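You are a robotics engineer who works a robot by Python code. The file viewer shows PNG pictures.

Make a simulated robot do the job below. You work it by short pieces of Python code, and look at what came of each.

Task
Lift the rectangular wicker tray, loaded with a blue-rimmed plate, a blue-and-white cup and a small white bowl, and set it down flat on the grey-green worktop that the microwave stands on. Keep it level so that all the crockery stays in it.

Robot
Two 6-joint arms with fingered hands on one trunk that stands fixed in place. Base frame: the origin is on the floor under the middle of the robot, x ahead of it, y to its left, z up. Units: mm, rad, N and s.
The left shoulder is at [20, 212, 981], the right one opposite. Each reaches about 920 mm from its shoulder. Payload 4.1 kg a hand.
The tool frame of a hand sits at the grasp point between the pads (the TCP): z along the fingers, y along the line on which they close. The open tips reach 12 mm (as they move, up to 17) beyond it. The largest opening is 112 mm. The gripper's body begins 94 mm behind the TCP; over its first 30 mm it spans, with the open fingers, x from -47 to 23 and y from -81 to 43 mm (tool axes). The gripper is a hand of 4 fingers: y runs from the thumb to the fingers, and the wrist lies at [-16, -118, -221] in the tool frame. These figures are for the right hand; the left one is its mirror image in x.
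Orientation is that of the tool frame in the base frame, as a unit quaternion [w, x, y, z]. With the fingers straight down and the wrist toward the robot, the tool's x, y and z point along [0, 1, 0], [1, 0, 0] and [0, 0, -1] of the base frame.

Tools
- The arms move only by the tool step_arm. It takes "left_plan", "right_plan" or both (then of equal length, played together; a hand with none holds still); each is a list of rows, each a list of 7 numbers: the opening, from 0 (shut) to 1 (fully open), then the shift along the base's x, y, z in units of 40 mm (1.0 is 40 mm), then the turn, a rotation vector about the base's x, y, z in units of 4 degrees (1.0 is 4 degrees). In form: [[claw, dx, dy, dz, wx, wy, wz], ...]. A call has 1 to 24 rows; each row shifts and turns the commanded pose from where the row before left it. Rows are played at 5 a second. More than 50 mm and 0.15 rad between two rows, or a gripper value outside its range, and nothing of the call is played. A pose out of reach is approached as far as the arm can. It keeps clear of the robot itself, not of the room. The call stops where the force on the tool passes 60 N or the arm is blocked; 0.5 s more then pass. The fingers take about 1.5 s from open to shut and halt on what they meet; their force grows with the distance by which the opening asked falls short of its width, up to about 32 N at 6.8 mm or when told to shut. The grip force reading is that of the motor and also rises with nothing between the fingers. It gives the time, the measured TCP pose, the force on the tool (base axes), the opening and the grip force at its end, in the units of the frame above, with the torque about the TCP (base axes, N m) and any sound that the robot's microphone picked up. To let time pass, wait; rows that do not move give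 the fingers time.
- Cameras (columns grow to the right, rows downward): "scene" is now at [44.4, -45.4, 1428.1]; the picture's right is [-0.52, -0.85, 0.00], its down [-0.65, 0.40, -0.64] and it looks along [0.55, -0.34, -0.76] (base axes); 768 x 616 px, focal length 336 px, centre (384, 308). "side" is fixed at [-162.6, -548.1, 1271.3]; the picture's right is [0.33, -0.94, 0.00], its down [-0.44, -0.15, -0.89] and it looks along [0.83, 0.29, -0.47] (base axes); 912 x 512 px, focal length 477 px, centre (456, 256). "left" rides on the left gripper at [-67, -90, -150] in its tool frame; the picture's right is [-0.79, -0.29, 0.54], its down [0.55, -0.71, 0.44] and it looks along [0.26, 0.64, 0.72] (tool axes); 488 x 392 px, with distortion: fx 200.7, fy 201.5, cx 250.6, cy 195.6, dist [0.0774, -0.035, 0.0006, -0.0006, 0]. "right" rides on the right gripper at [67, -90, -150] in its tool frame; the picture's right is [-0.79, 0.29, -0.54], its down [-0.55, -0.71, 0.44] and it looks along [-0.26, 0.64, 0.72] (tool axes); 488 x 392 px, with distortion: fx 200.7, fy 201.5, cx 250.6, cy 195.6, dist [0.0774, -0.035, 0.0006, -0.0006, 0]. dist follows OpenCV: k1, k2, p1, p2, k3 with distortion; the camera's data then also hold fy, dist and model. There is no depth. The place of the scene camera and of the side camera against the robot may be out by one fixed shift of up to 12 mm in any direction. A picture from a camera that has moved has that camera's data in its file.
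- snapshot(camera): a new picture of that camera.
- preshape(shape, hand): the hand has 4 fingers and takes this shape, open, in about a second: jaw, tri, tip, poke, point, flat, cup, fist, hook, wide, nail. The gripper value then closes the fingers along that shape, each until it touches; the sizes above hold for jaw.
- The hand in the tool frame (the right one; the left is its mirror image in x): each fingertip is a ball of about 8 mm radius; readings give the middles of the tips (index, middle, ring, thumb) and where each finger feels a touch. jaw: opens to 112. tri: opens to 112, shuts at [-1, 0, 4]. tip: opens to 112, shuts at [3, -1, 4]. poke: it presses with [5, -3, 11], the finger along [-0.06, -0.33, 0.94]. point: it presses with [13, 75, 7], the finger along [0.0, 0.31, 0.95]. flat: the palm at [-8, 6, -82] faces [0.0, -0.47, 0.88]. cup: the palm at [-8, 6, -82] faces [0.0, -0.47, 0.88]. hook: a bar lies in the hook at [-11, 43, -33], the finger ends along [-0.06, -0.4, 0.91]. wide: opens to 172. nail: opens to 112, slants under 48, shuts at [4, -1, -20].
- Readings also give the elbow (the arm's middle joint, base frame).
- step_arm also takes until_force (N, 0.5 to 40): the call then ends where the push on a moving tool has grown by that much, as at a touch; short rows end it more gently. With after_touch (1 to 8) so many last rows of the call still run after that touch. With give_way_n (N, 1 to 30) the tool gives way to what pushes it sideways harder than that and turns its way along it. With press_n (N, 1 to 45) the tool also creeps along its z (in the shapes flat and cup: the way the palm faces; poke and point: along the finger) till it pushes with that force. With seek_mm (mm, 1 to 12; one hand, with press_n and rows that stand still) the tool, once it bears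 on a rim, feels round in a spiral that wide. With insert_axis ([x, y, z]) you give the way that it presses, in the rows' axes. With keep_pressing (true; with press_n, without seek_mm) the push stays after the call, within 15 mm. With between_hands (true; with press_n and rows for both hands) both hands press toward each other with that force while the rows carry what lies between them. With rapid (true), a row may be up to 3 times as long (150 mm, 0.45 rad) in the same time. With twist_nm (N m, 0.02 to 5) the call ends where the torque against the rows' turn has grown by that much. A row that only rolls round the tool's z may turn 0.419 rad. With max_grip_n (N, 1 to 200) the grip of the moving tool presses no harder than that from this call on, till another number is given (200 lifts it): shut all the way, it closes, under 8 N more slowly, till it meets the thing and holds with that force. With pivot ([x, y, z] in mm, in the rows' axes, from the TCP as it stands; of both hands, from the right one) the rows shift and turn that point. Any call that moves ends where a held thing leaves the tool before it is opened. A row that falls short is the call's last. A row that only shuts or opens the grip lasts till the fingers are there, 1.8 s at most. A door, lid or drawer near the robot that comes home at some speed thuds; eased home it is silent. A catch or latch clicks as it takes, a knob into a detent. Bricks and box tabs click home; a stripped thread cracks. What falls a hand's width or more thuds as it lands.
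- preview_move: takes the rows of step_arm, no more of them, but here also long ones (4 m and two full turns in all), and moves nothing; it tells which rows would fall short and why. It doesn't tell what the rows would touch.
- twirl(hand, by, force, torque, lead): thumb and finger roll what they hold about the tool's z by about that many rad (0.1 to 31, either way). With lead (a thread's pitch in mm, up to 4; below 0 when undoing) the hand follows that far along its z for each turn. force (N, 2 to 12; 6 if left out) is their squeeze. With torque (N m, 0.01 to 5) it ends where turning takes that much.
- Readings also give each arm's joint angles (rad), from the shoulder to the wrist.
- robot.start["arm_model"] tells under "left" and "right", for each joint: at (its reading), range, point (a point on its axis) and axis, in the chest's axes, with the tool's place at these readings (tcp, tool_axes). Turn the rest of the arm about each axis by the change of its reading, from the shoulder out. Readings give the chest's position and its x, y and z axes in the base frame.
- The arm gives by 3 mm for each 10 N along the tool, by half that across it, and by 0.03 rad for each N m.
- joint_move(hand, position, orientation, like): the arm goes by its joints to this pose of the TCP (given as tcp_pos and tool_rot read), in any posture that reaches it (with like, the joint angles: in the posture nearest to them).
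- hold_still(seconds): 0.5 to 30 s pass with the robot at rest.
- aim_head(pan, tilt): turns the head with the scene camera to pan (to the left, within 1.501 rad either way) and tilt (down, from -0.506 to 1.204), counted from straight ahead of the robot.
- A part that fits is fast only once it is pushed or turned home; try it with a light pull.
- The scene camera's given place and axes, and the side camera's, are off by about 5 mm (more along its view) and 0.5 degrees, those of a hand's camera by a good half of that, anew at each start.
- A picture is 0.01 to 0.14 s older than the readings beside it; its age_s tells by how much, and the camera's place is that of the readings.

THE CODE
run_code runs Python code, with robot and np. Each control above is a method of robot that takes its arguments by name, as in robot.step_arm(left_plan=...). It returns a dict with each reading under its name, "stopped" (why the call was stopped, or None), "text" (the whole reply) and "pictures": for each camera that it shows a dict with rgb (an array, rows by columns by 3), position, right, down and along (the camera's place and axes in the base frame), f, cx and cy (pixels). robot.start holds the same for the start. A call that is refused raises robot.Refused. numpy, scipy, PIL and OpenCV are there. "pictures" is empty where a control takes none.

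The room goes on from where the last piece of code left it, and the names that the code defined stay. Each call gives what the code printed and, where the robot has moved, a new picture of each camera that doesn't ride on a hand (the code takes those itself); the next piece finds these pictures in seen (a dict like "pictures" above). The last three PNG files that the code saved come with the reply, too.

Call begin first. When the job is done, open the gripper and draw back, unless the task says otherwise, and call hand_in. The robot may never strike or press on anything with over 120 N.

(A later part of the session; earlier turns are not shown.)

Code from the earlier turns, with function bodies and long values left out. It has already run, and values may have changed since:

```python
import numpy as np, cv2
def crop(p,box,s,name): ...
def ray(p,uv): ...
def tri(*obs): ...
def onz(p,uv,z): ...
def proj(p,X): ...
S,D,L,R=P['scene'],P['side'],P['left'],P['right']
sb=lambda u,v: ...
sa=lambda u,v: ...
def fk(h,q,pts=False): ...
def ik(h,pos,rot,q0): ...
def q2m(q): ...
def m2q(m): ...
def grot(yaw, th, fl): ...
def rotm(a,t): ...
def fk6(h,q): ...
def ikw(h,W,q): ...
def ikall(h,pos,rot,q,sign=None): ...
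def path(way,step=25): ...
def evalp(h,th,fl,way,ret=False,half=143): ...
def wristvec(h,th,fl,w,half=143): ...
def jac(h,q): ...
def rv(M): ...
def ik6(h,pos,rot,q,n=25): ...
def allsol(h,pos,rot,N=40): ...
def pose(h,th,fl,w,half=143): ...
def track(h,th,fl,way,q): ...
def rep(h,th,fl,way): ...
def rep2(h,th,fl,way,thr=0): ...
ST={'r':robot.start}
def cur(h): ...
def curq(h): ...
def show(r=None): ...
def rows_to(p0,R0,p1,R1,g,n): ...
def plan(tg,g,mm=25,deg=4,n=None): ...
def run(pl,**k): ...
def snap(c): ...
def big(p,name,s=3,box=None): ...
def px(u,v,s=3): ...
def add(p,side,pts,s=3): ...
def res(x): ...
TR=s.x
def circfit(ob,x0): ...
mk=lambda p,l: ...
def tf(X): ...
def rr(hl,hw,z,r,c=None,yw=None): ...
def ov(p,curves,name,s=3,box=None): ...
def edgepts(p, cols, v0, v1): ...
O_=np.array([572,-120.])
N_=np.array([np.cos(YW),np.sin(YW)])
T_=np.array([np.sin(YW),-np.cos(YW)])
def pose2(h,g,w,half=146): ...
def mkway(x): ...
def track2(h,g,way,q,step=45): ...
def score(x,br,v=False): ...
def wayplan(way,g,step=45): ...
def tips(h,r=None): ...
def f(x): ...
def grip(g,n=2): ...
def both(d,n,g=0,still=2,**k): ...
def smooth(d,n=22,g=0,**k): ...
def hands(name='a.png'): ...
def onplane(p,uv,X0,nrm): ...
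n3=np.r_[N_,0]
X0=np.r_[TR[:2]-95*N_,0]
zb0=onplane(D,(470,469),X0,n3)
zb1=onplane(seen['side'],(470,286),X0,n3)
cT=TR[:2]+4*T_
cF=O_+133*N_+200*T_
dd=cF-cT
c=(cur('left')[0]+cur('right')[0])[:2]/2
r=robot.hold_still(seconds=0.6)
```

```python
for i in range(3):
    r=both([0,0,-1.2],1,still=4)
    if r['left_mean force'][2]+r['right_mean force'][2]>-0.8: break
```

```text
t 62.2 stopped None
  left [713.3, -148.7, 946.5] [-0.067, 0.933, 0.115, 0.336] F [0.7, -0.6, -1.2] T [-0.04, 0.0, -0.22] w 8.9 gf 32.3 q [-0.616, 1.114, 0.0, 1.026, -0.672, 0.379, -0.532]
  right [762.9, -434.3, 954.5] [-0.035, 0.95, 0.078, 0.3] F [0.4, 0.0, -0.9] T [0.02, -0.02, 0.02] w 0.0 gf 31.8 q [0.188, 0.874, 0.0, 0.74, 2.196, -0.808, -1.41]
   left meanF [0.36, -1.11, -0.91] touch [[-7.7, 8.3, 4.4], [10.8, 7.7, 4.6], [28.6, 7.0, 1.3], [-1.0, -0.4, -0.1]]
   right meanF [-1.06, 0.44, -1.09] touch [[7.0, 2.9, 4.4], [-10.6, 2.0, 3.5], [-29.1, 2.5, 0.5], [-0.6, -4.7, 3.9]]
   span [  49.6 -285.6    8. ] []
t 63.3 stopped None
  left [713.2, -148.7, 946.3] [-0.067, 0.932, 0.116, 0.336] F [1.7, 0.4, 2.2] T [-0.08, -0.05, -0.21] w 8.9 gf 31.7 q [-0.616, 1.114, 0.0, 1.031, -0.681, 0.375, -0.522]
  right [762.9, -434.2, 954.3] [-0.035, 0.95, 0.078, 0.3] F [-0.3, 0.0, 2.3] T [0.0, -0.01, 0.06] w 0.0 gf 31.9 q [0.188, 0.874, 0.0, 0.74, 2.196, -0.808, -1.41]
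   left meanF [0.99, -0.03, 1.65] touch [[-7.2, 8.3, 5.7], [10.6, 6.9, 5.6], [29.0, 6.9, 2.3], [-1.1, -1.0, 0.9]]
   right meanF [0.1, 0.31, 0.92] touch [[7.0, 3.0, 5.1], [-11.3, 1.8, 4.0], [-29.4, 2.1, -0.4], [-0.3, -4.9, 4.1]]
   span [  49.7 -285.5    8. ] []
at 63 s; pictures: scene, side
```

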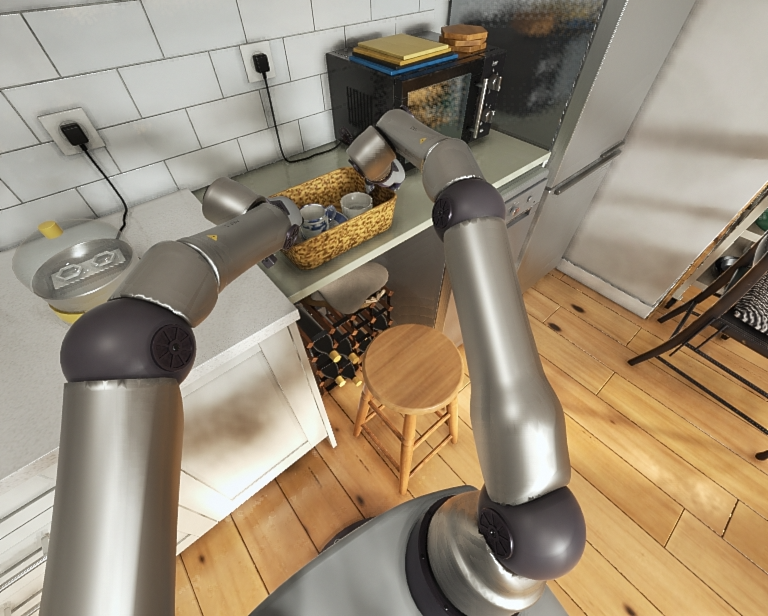

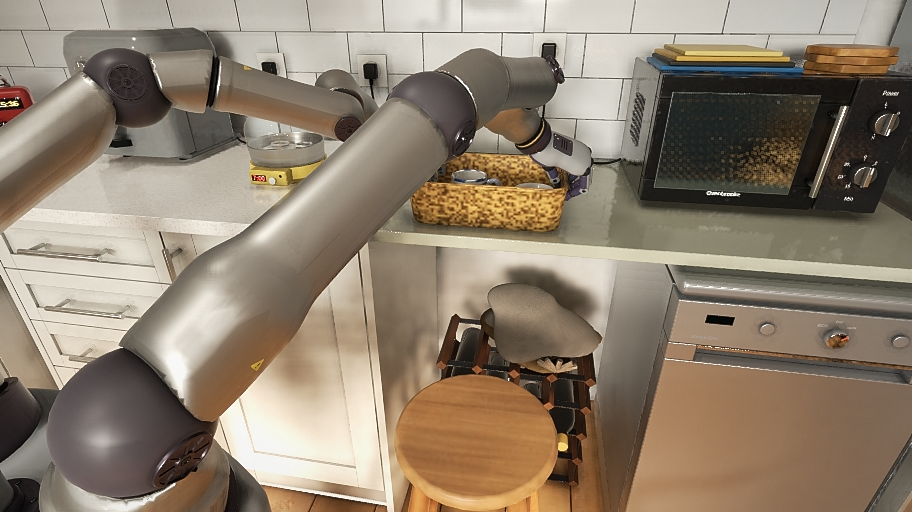

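```python
r=both([0,0,0],1,g=0.33,still=3)
if r['left_width']>30 and r['right_width']>30:
    d=np.r_[-30*N_,80]
    r=smooth(d,14,g=0.33,until_force=4)
hands()
```

```text
t 66.3 stopped None
  left [713.1, -148.7, 946.4] [-0.068, 0.932, 0.117, 0.336] F [0.2, -0.4, 0.3] T [0.01, 0.02, -0.03] w 36.4 gf 0.1 q [-0.616, 1.112, 0.0, 1.038, -0.695, 0.372, -0.506]
  right [762.9, -434.2, 954.5] [-0.034, 0.95, 0.076, 0.299] F [0.1, 0.1, -0.5] T [-0.01, 0.01, -0.03] w 38.6 gf 0.2 q [0.188, 0.874, 0.0, 0.737, 2.197, -0.812, -1.412]
   left meanF [0.08, -0.27, -0.1] touch None
   right meanF [-0.03, -0.03, -0.25] touch None
   span [  49.8 -285.5    8.1] []
t 70.6 stopped None
  left [685.0, -152.3, 1025.3] [-0.067, 0.932, 0.117, 0.336] F [-0.3, 0.5, 0.0] T [0.03, -0.01, -0.02] w 36.4 gf 0.1 q [-0.689, 1.007, 0.0, 0.995, -0.583, 0.529, -0.59]
  right [733.5, -440.9, 1033.9] [-0.034, 0.95, 0.076, 0.3] F [-0.3, -0.1, 0.2] T [0.01, -0.01, -0.04] w 38.6 gf 0.1 q [0.164, 0.733, 0.0, 0.766, 2.26, -0.897, -1.51]
   left meanF [-0.31, 0.13, 0.06] touch None
   right meanF [0.15, 0.06, 0.22] touch None
   span [  48.5 -288.6    8.6] []
at 71 s; pictures: scene, side, a.png
```

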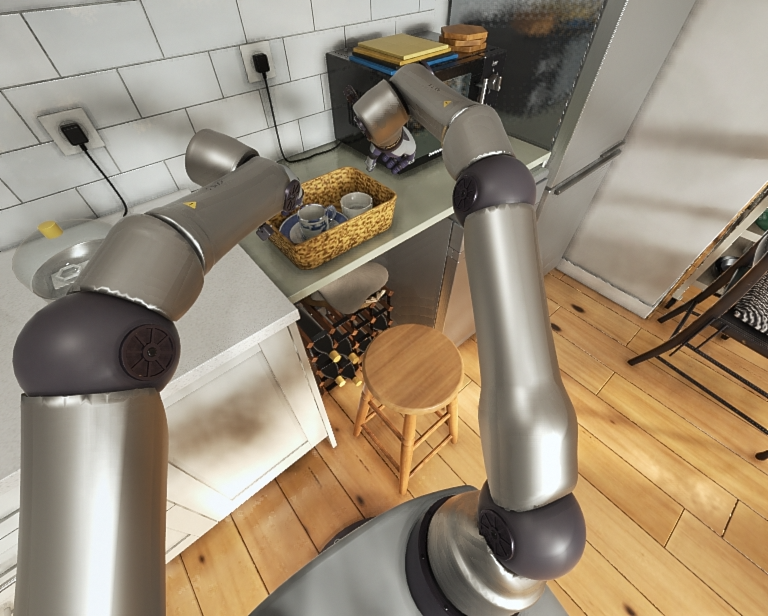

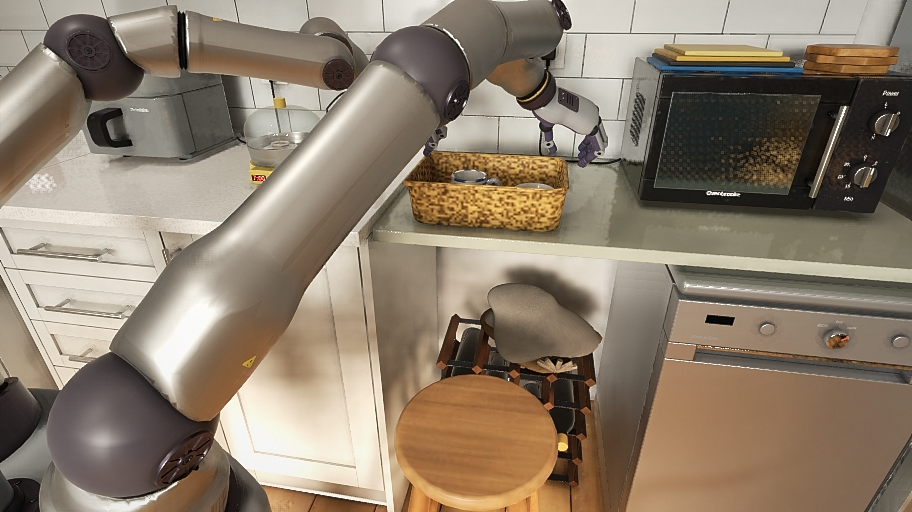

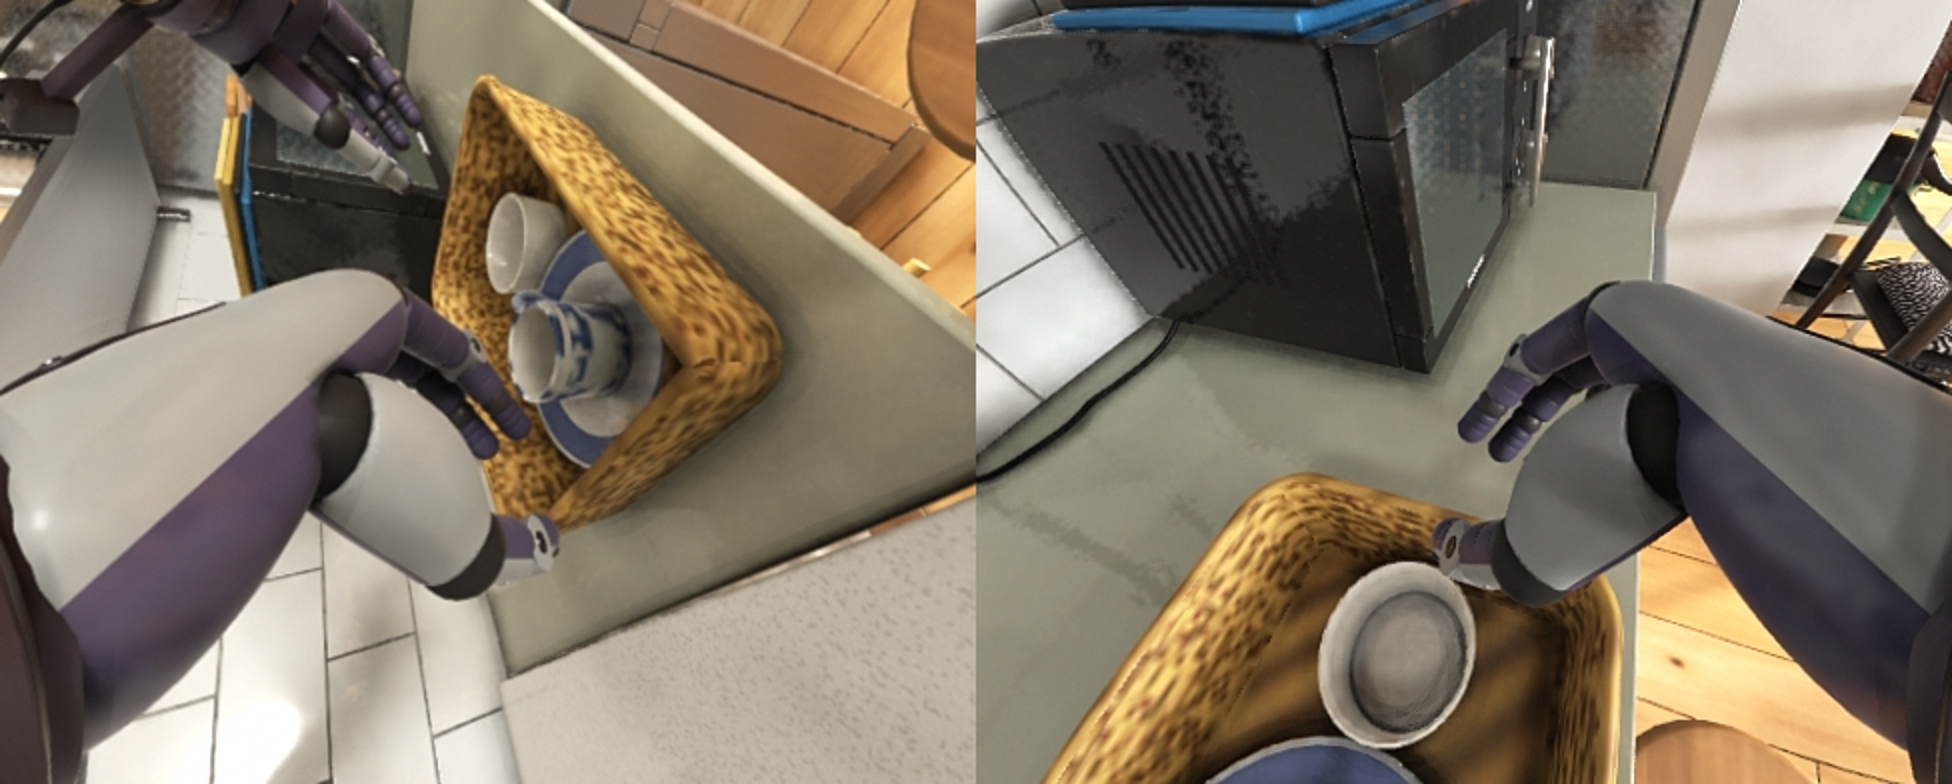

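```python
r=smooth(np.r_[-70*N_,50],10,g=0.33)
r=smooth(np.r_[-130*N_+30*T_,10],14,g=1.0)
r=robot.hold_still(seconds=2);ST['r']=r
hands('a.png');big(snap('scene'),'b.png',4,(220,120,460,320));big(snap('side'),'c.png',4,(360,110,660,270))
```

```text
t 73.2 stopped None
  left [615.7, -164.1, 1074.5] [-0.068, 0.932, 0.117, 0.336] F [0.0, -0.2, 0.3] T [-0.03, -0.02, -0.01] w 36.4 gf 0.1 q [-0.792, 0.827, 0.0, 1.251, -0.742, 0.525, -0.353]
  right [664.7, -451.1, 1083.1] [-0.034, 0.95, 0.076, 0.299] F [-0.8, 0.0, 0.3] T [0.0, 0.04, -0.03] w 38.3 gf 0.0 q [0.173, 0.485, 0.0, 1.045, 2.246, -0.873, -1.487]
   left meanF [0.17, 0.11, 0.27] touch None
   right meanF [0.11, 0.18, 0.24] touch None
   span [  49.  -287.     8.6] []
t 76.5 stopped None
  left [491.8, -214.2, 1083.9] [-0.068, 0.932, 0.117, 0.336] F [-0.2, 0.5, 0.3] T [0.01, 0.01, -0.03] w 111.8 gf 0.0 q [-0.991, 0.686, 0.0, 1.599, -1.087, 0.529, 0.178]
  right [543.2, -502.0, 1091.5] [-0.034, 0.95, 0.076, 0.3] F [0.5, -0.3, -0.1] T [-0.03, -0.01, 0.02] w 110.8 gf 0.1 q [0.354, 0.154, 0.0, 1.468, 2.293, -0.675, -1.553]
   left meanF [0.15, -0.09, 0.14] touch None
   right meanF [-0.41, -0.41, -0.05] touch None
   span [  51.4 -287.8    7.6] []
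at 79 s; pictures: scene, side, a.png, b.png, c.png
```

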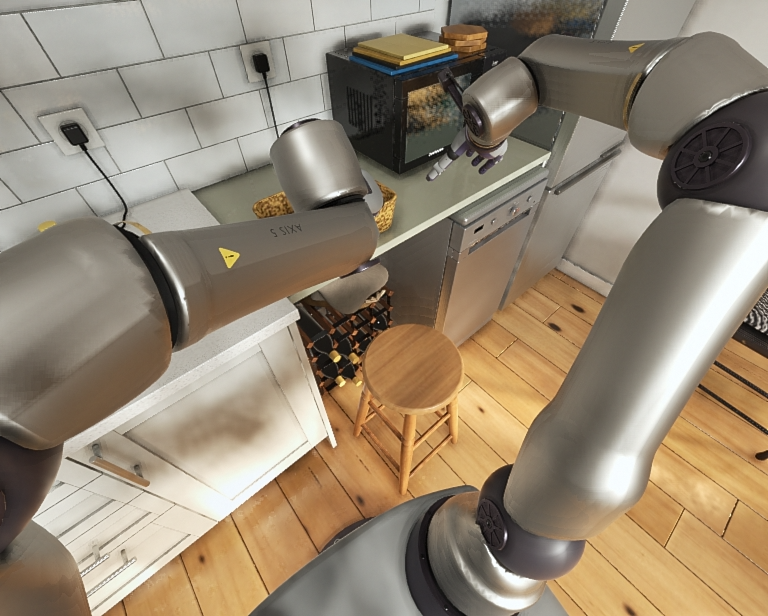

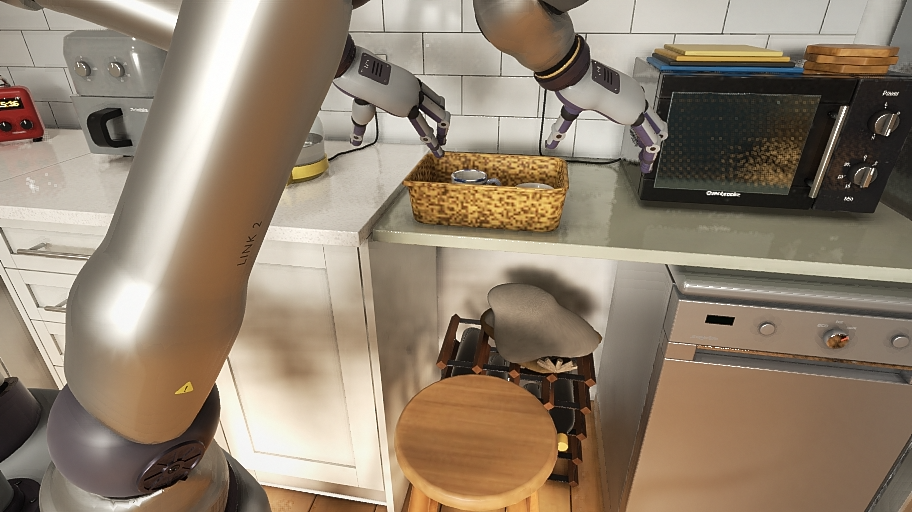

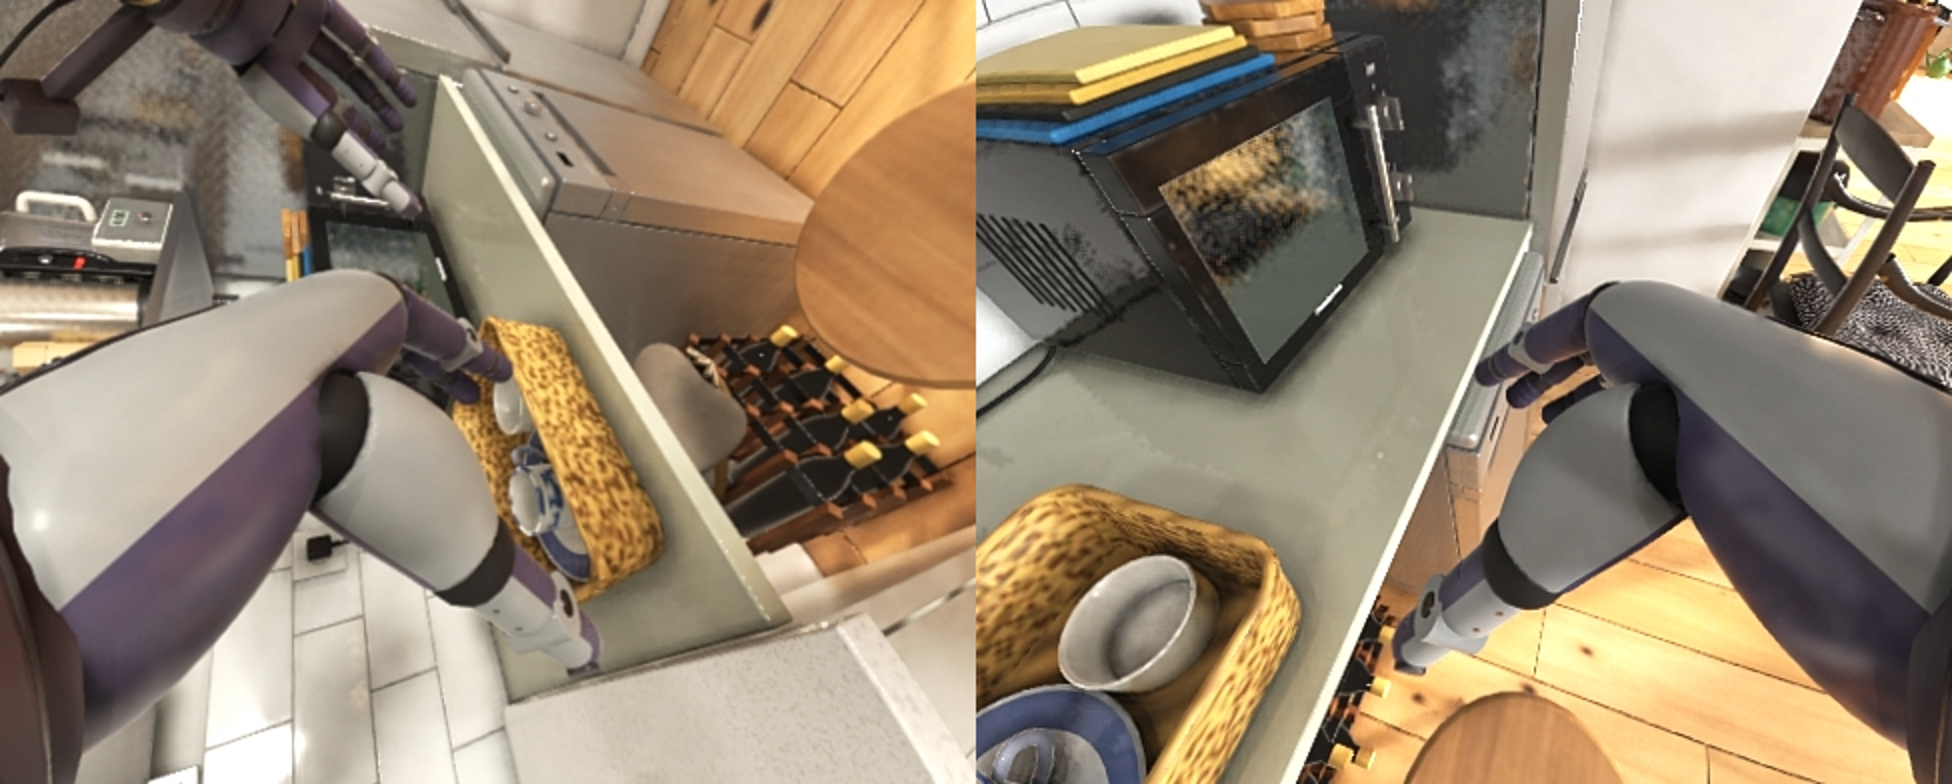

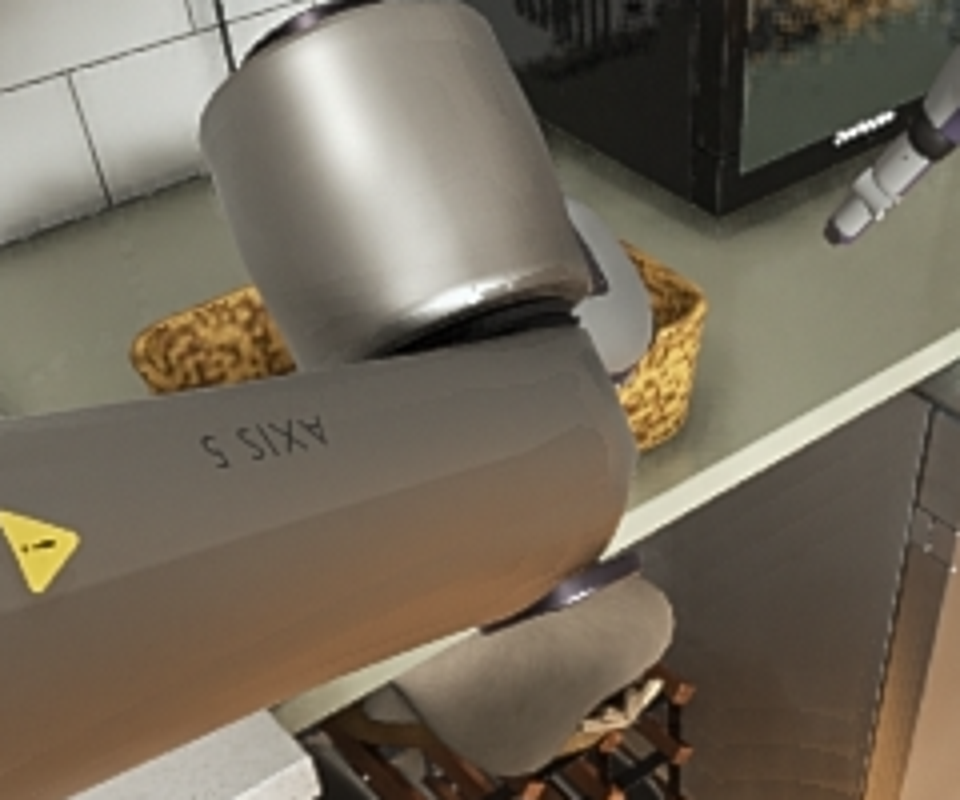

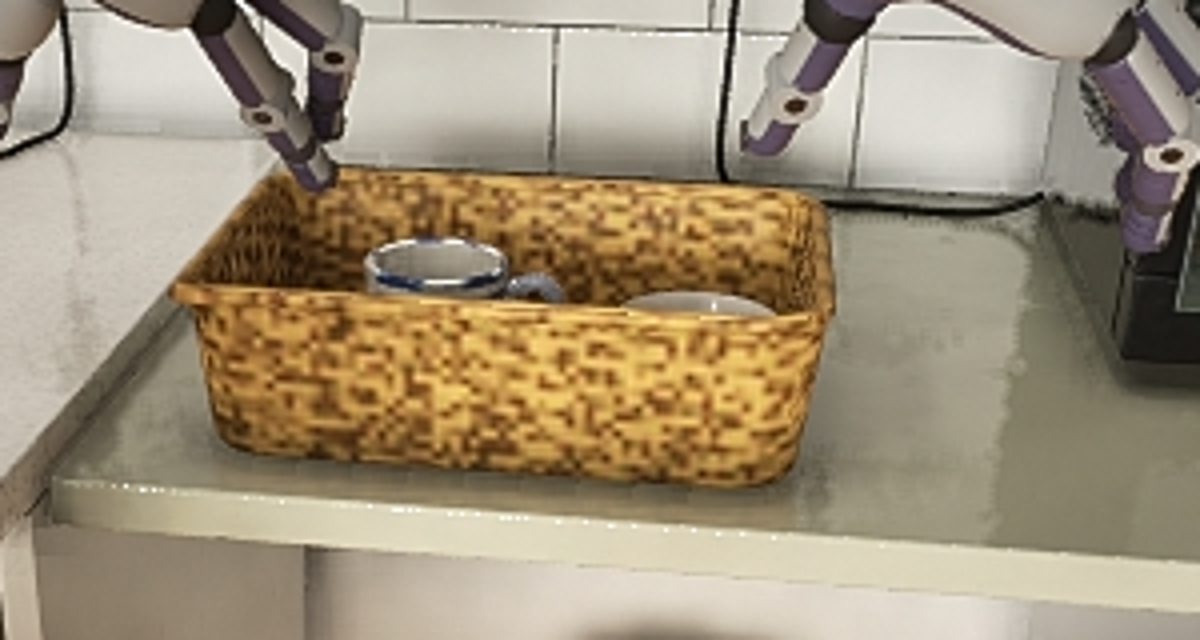

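Request:
hand_in()

```text
Handed in.
```

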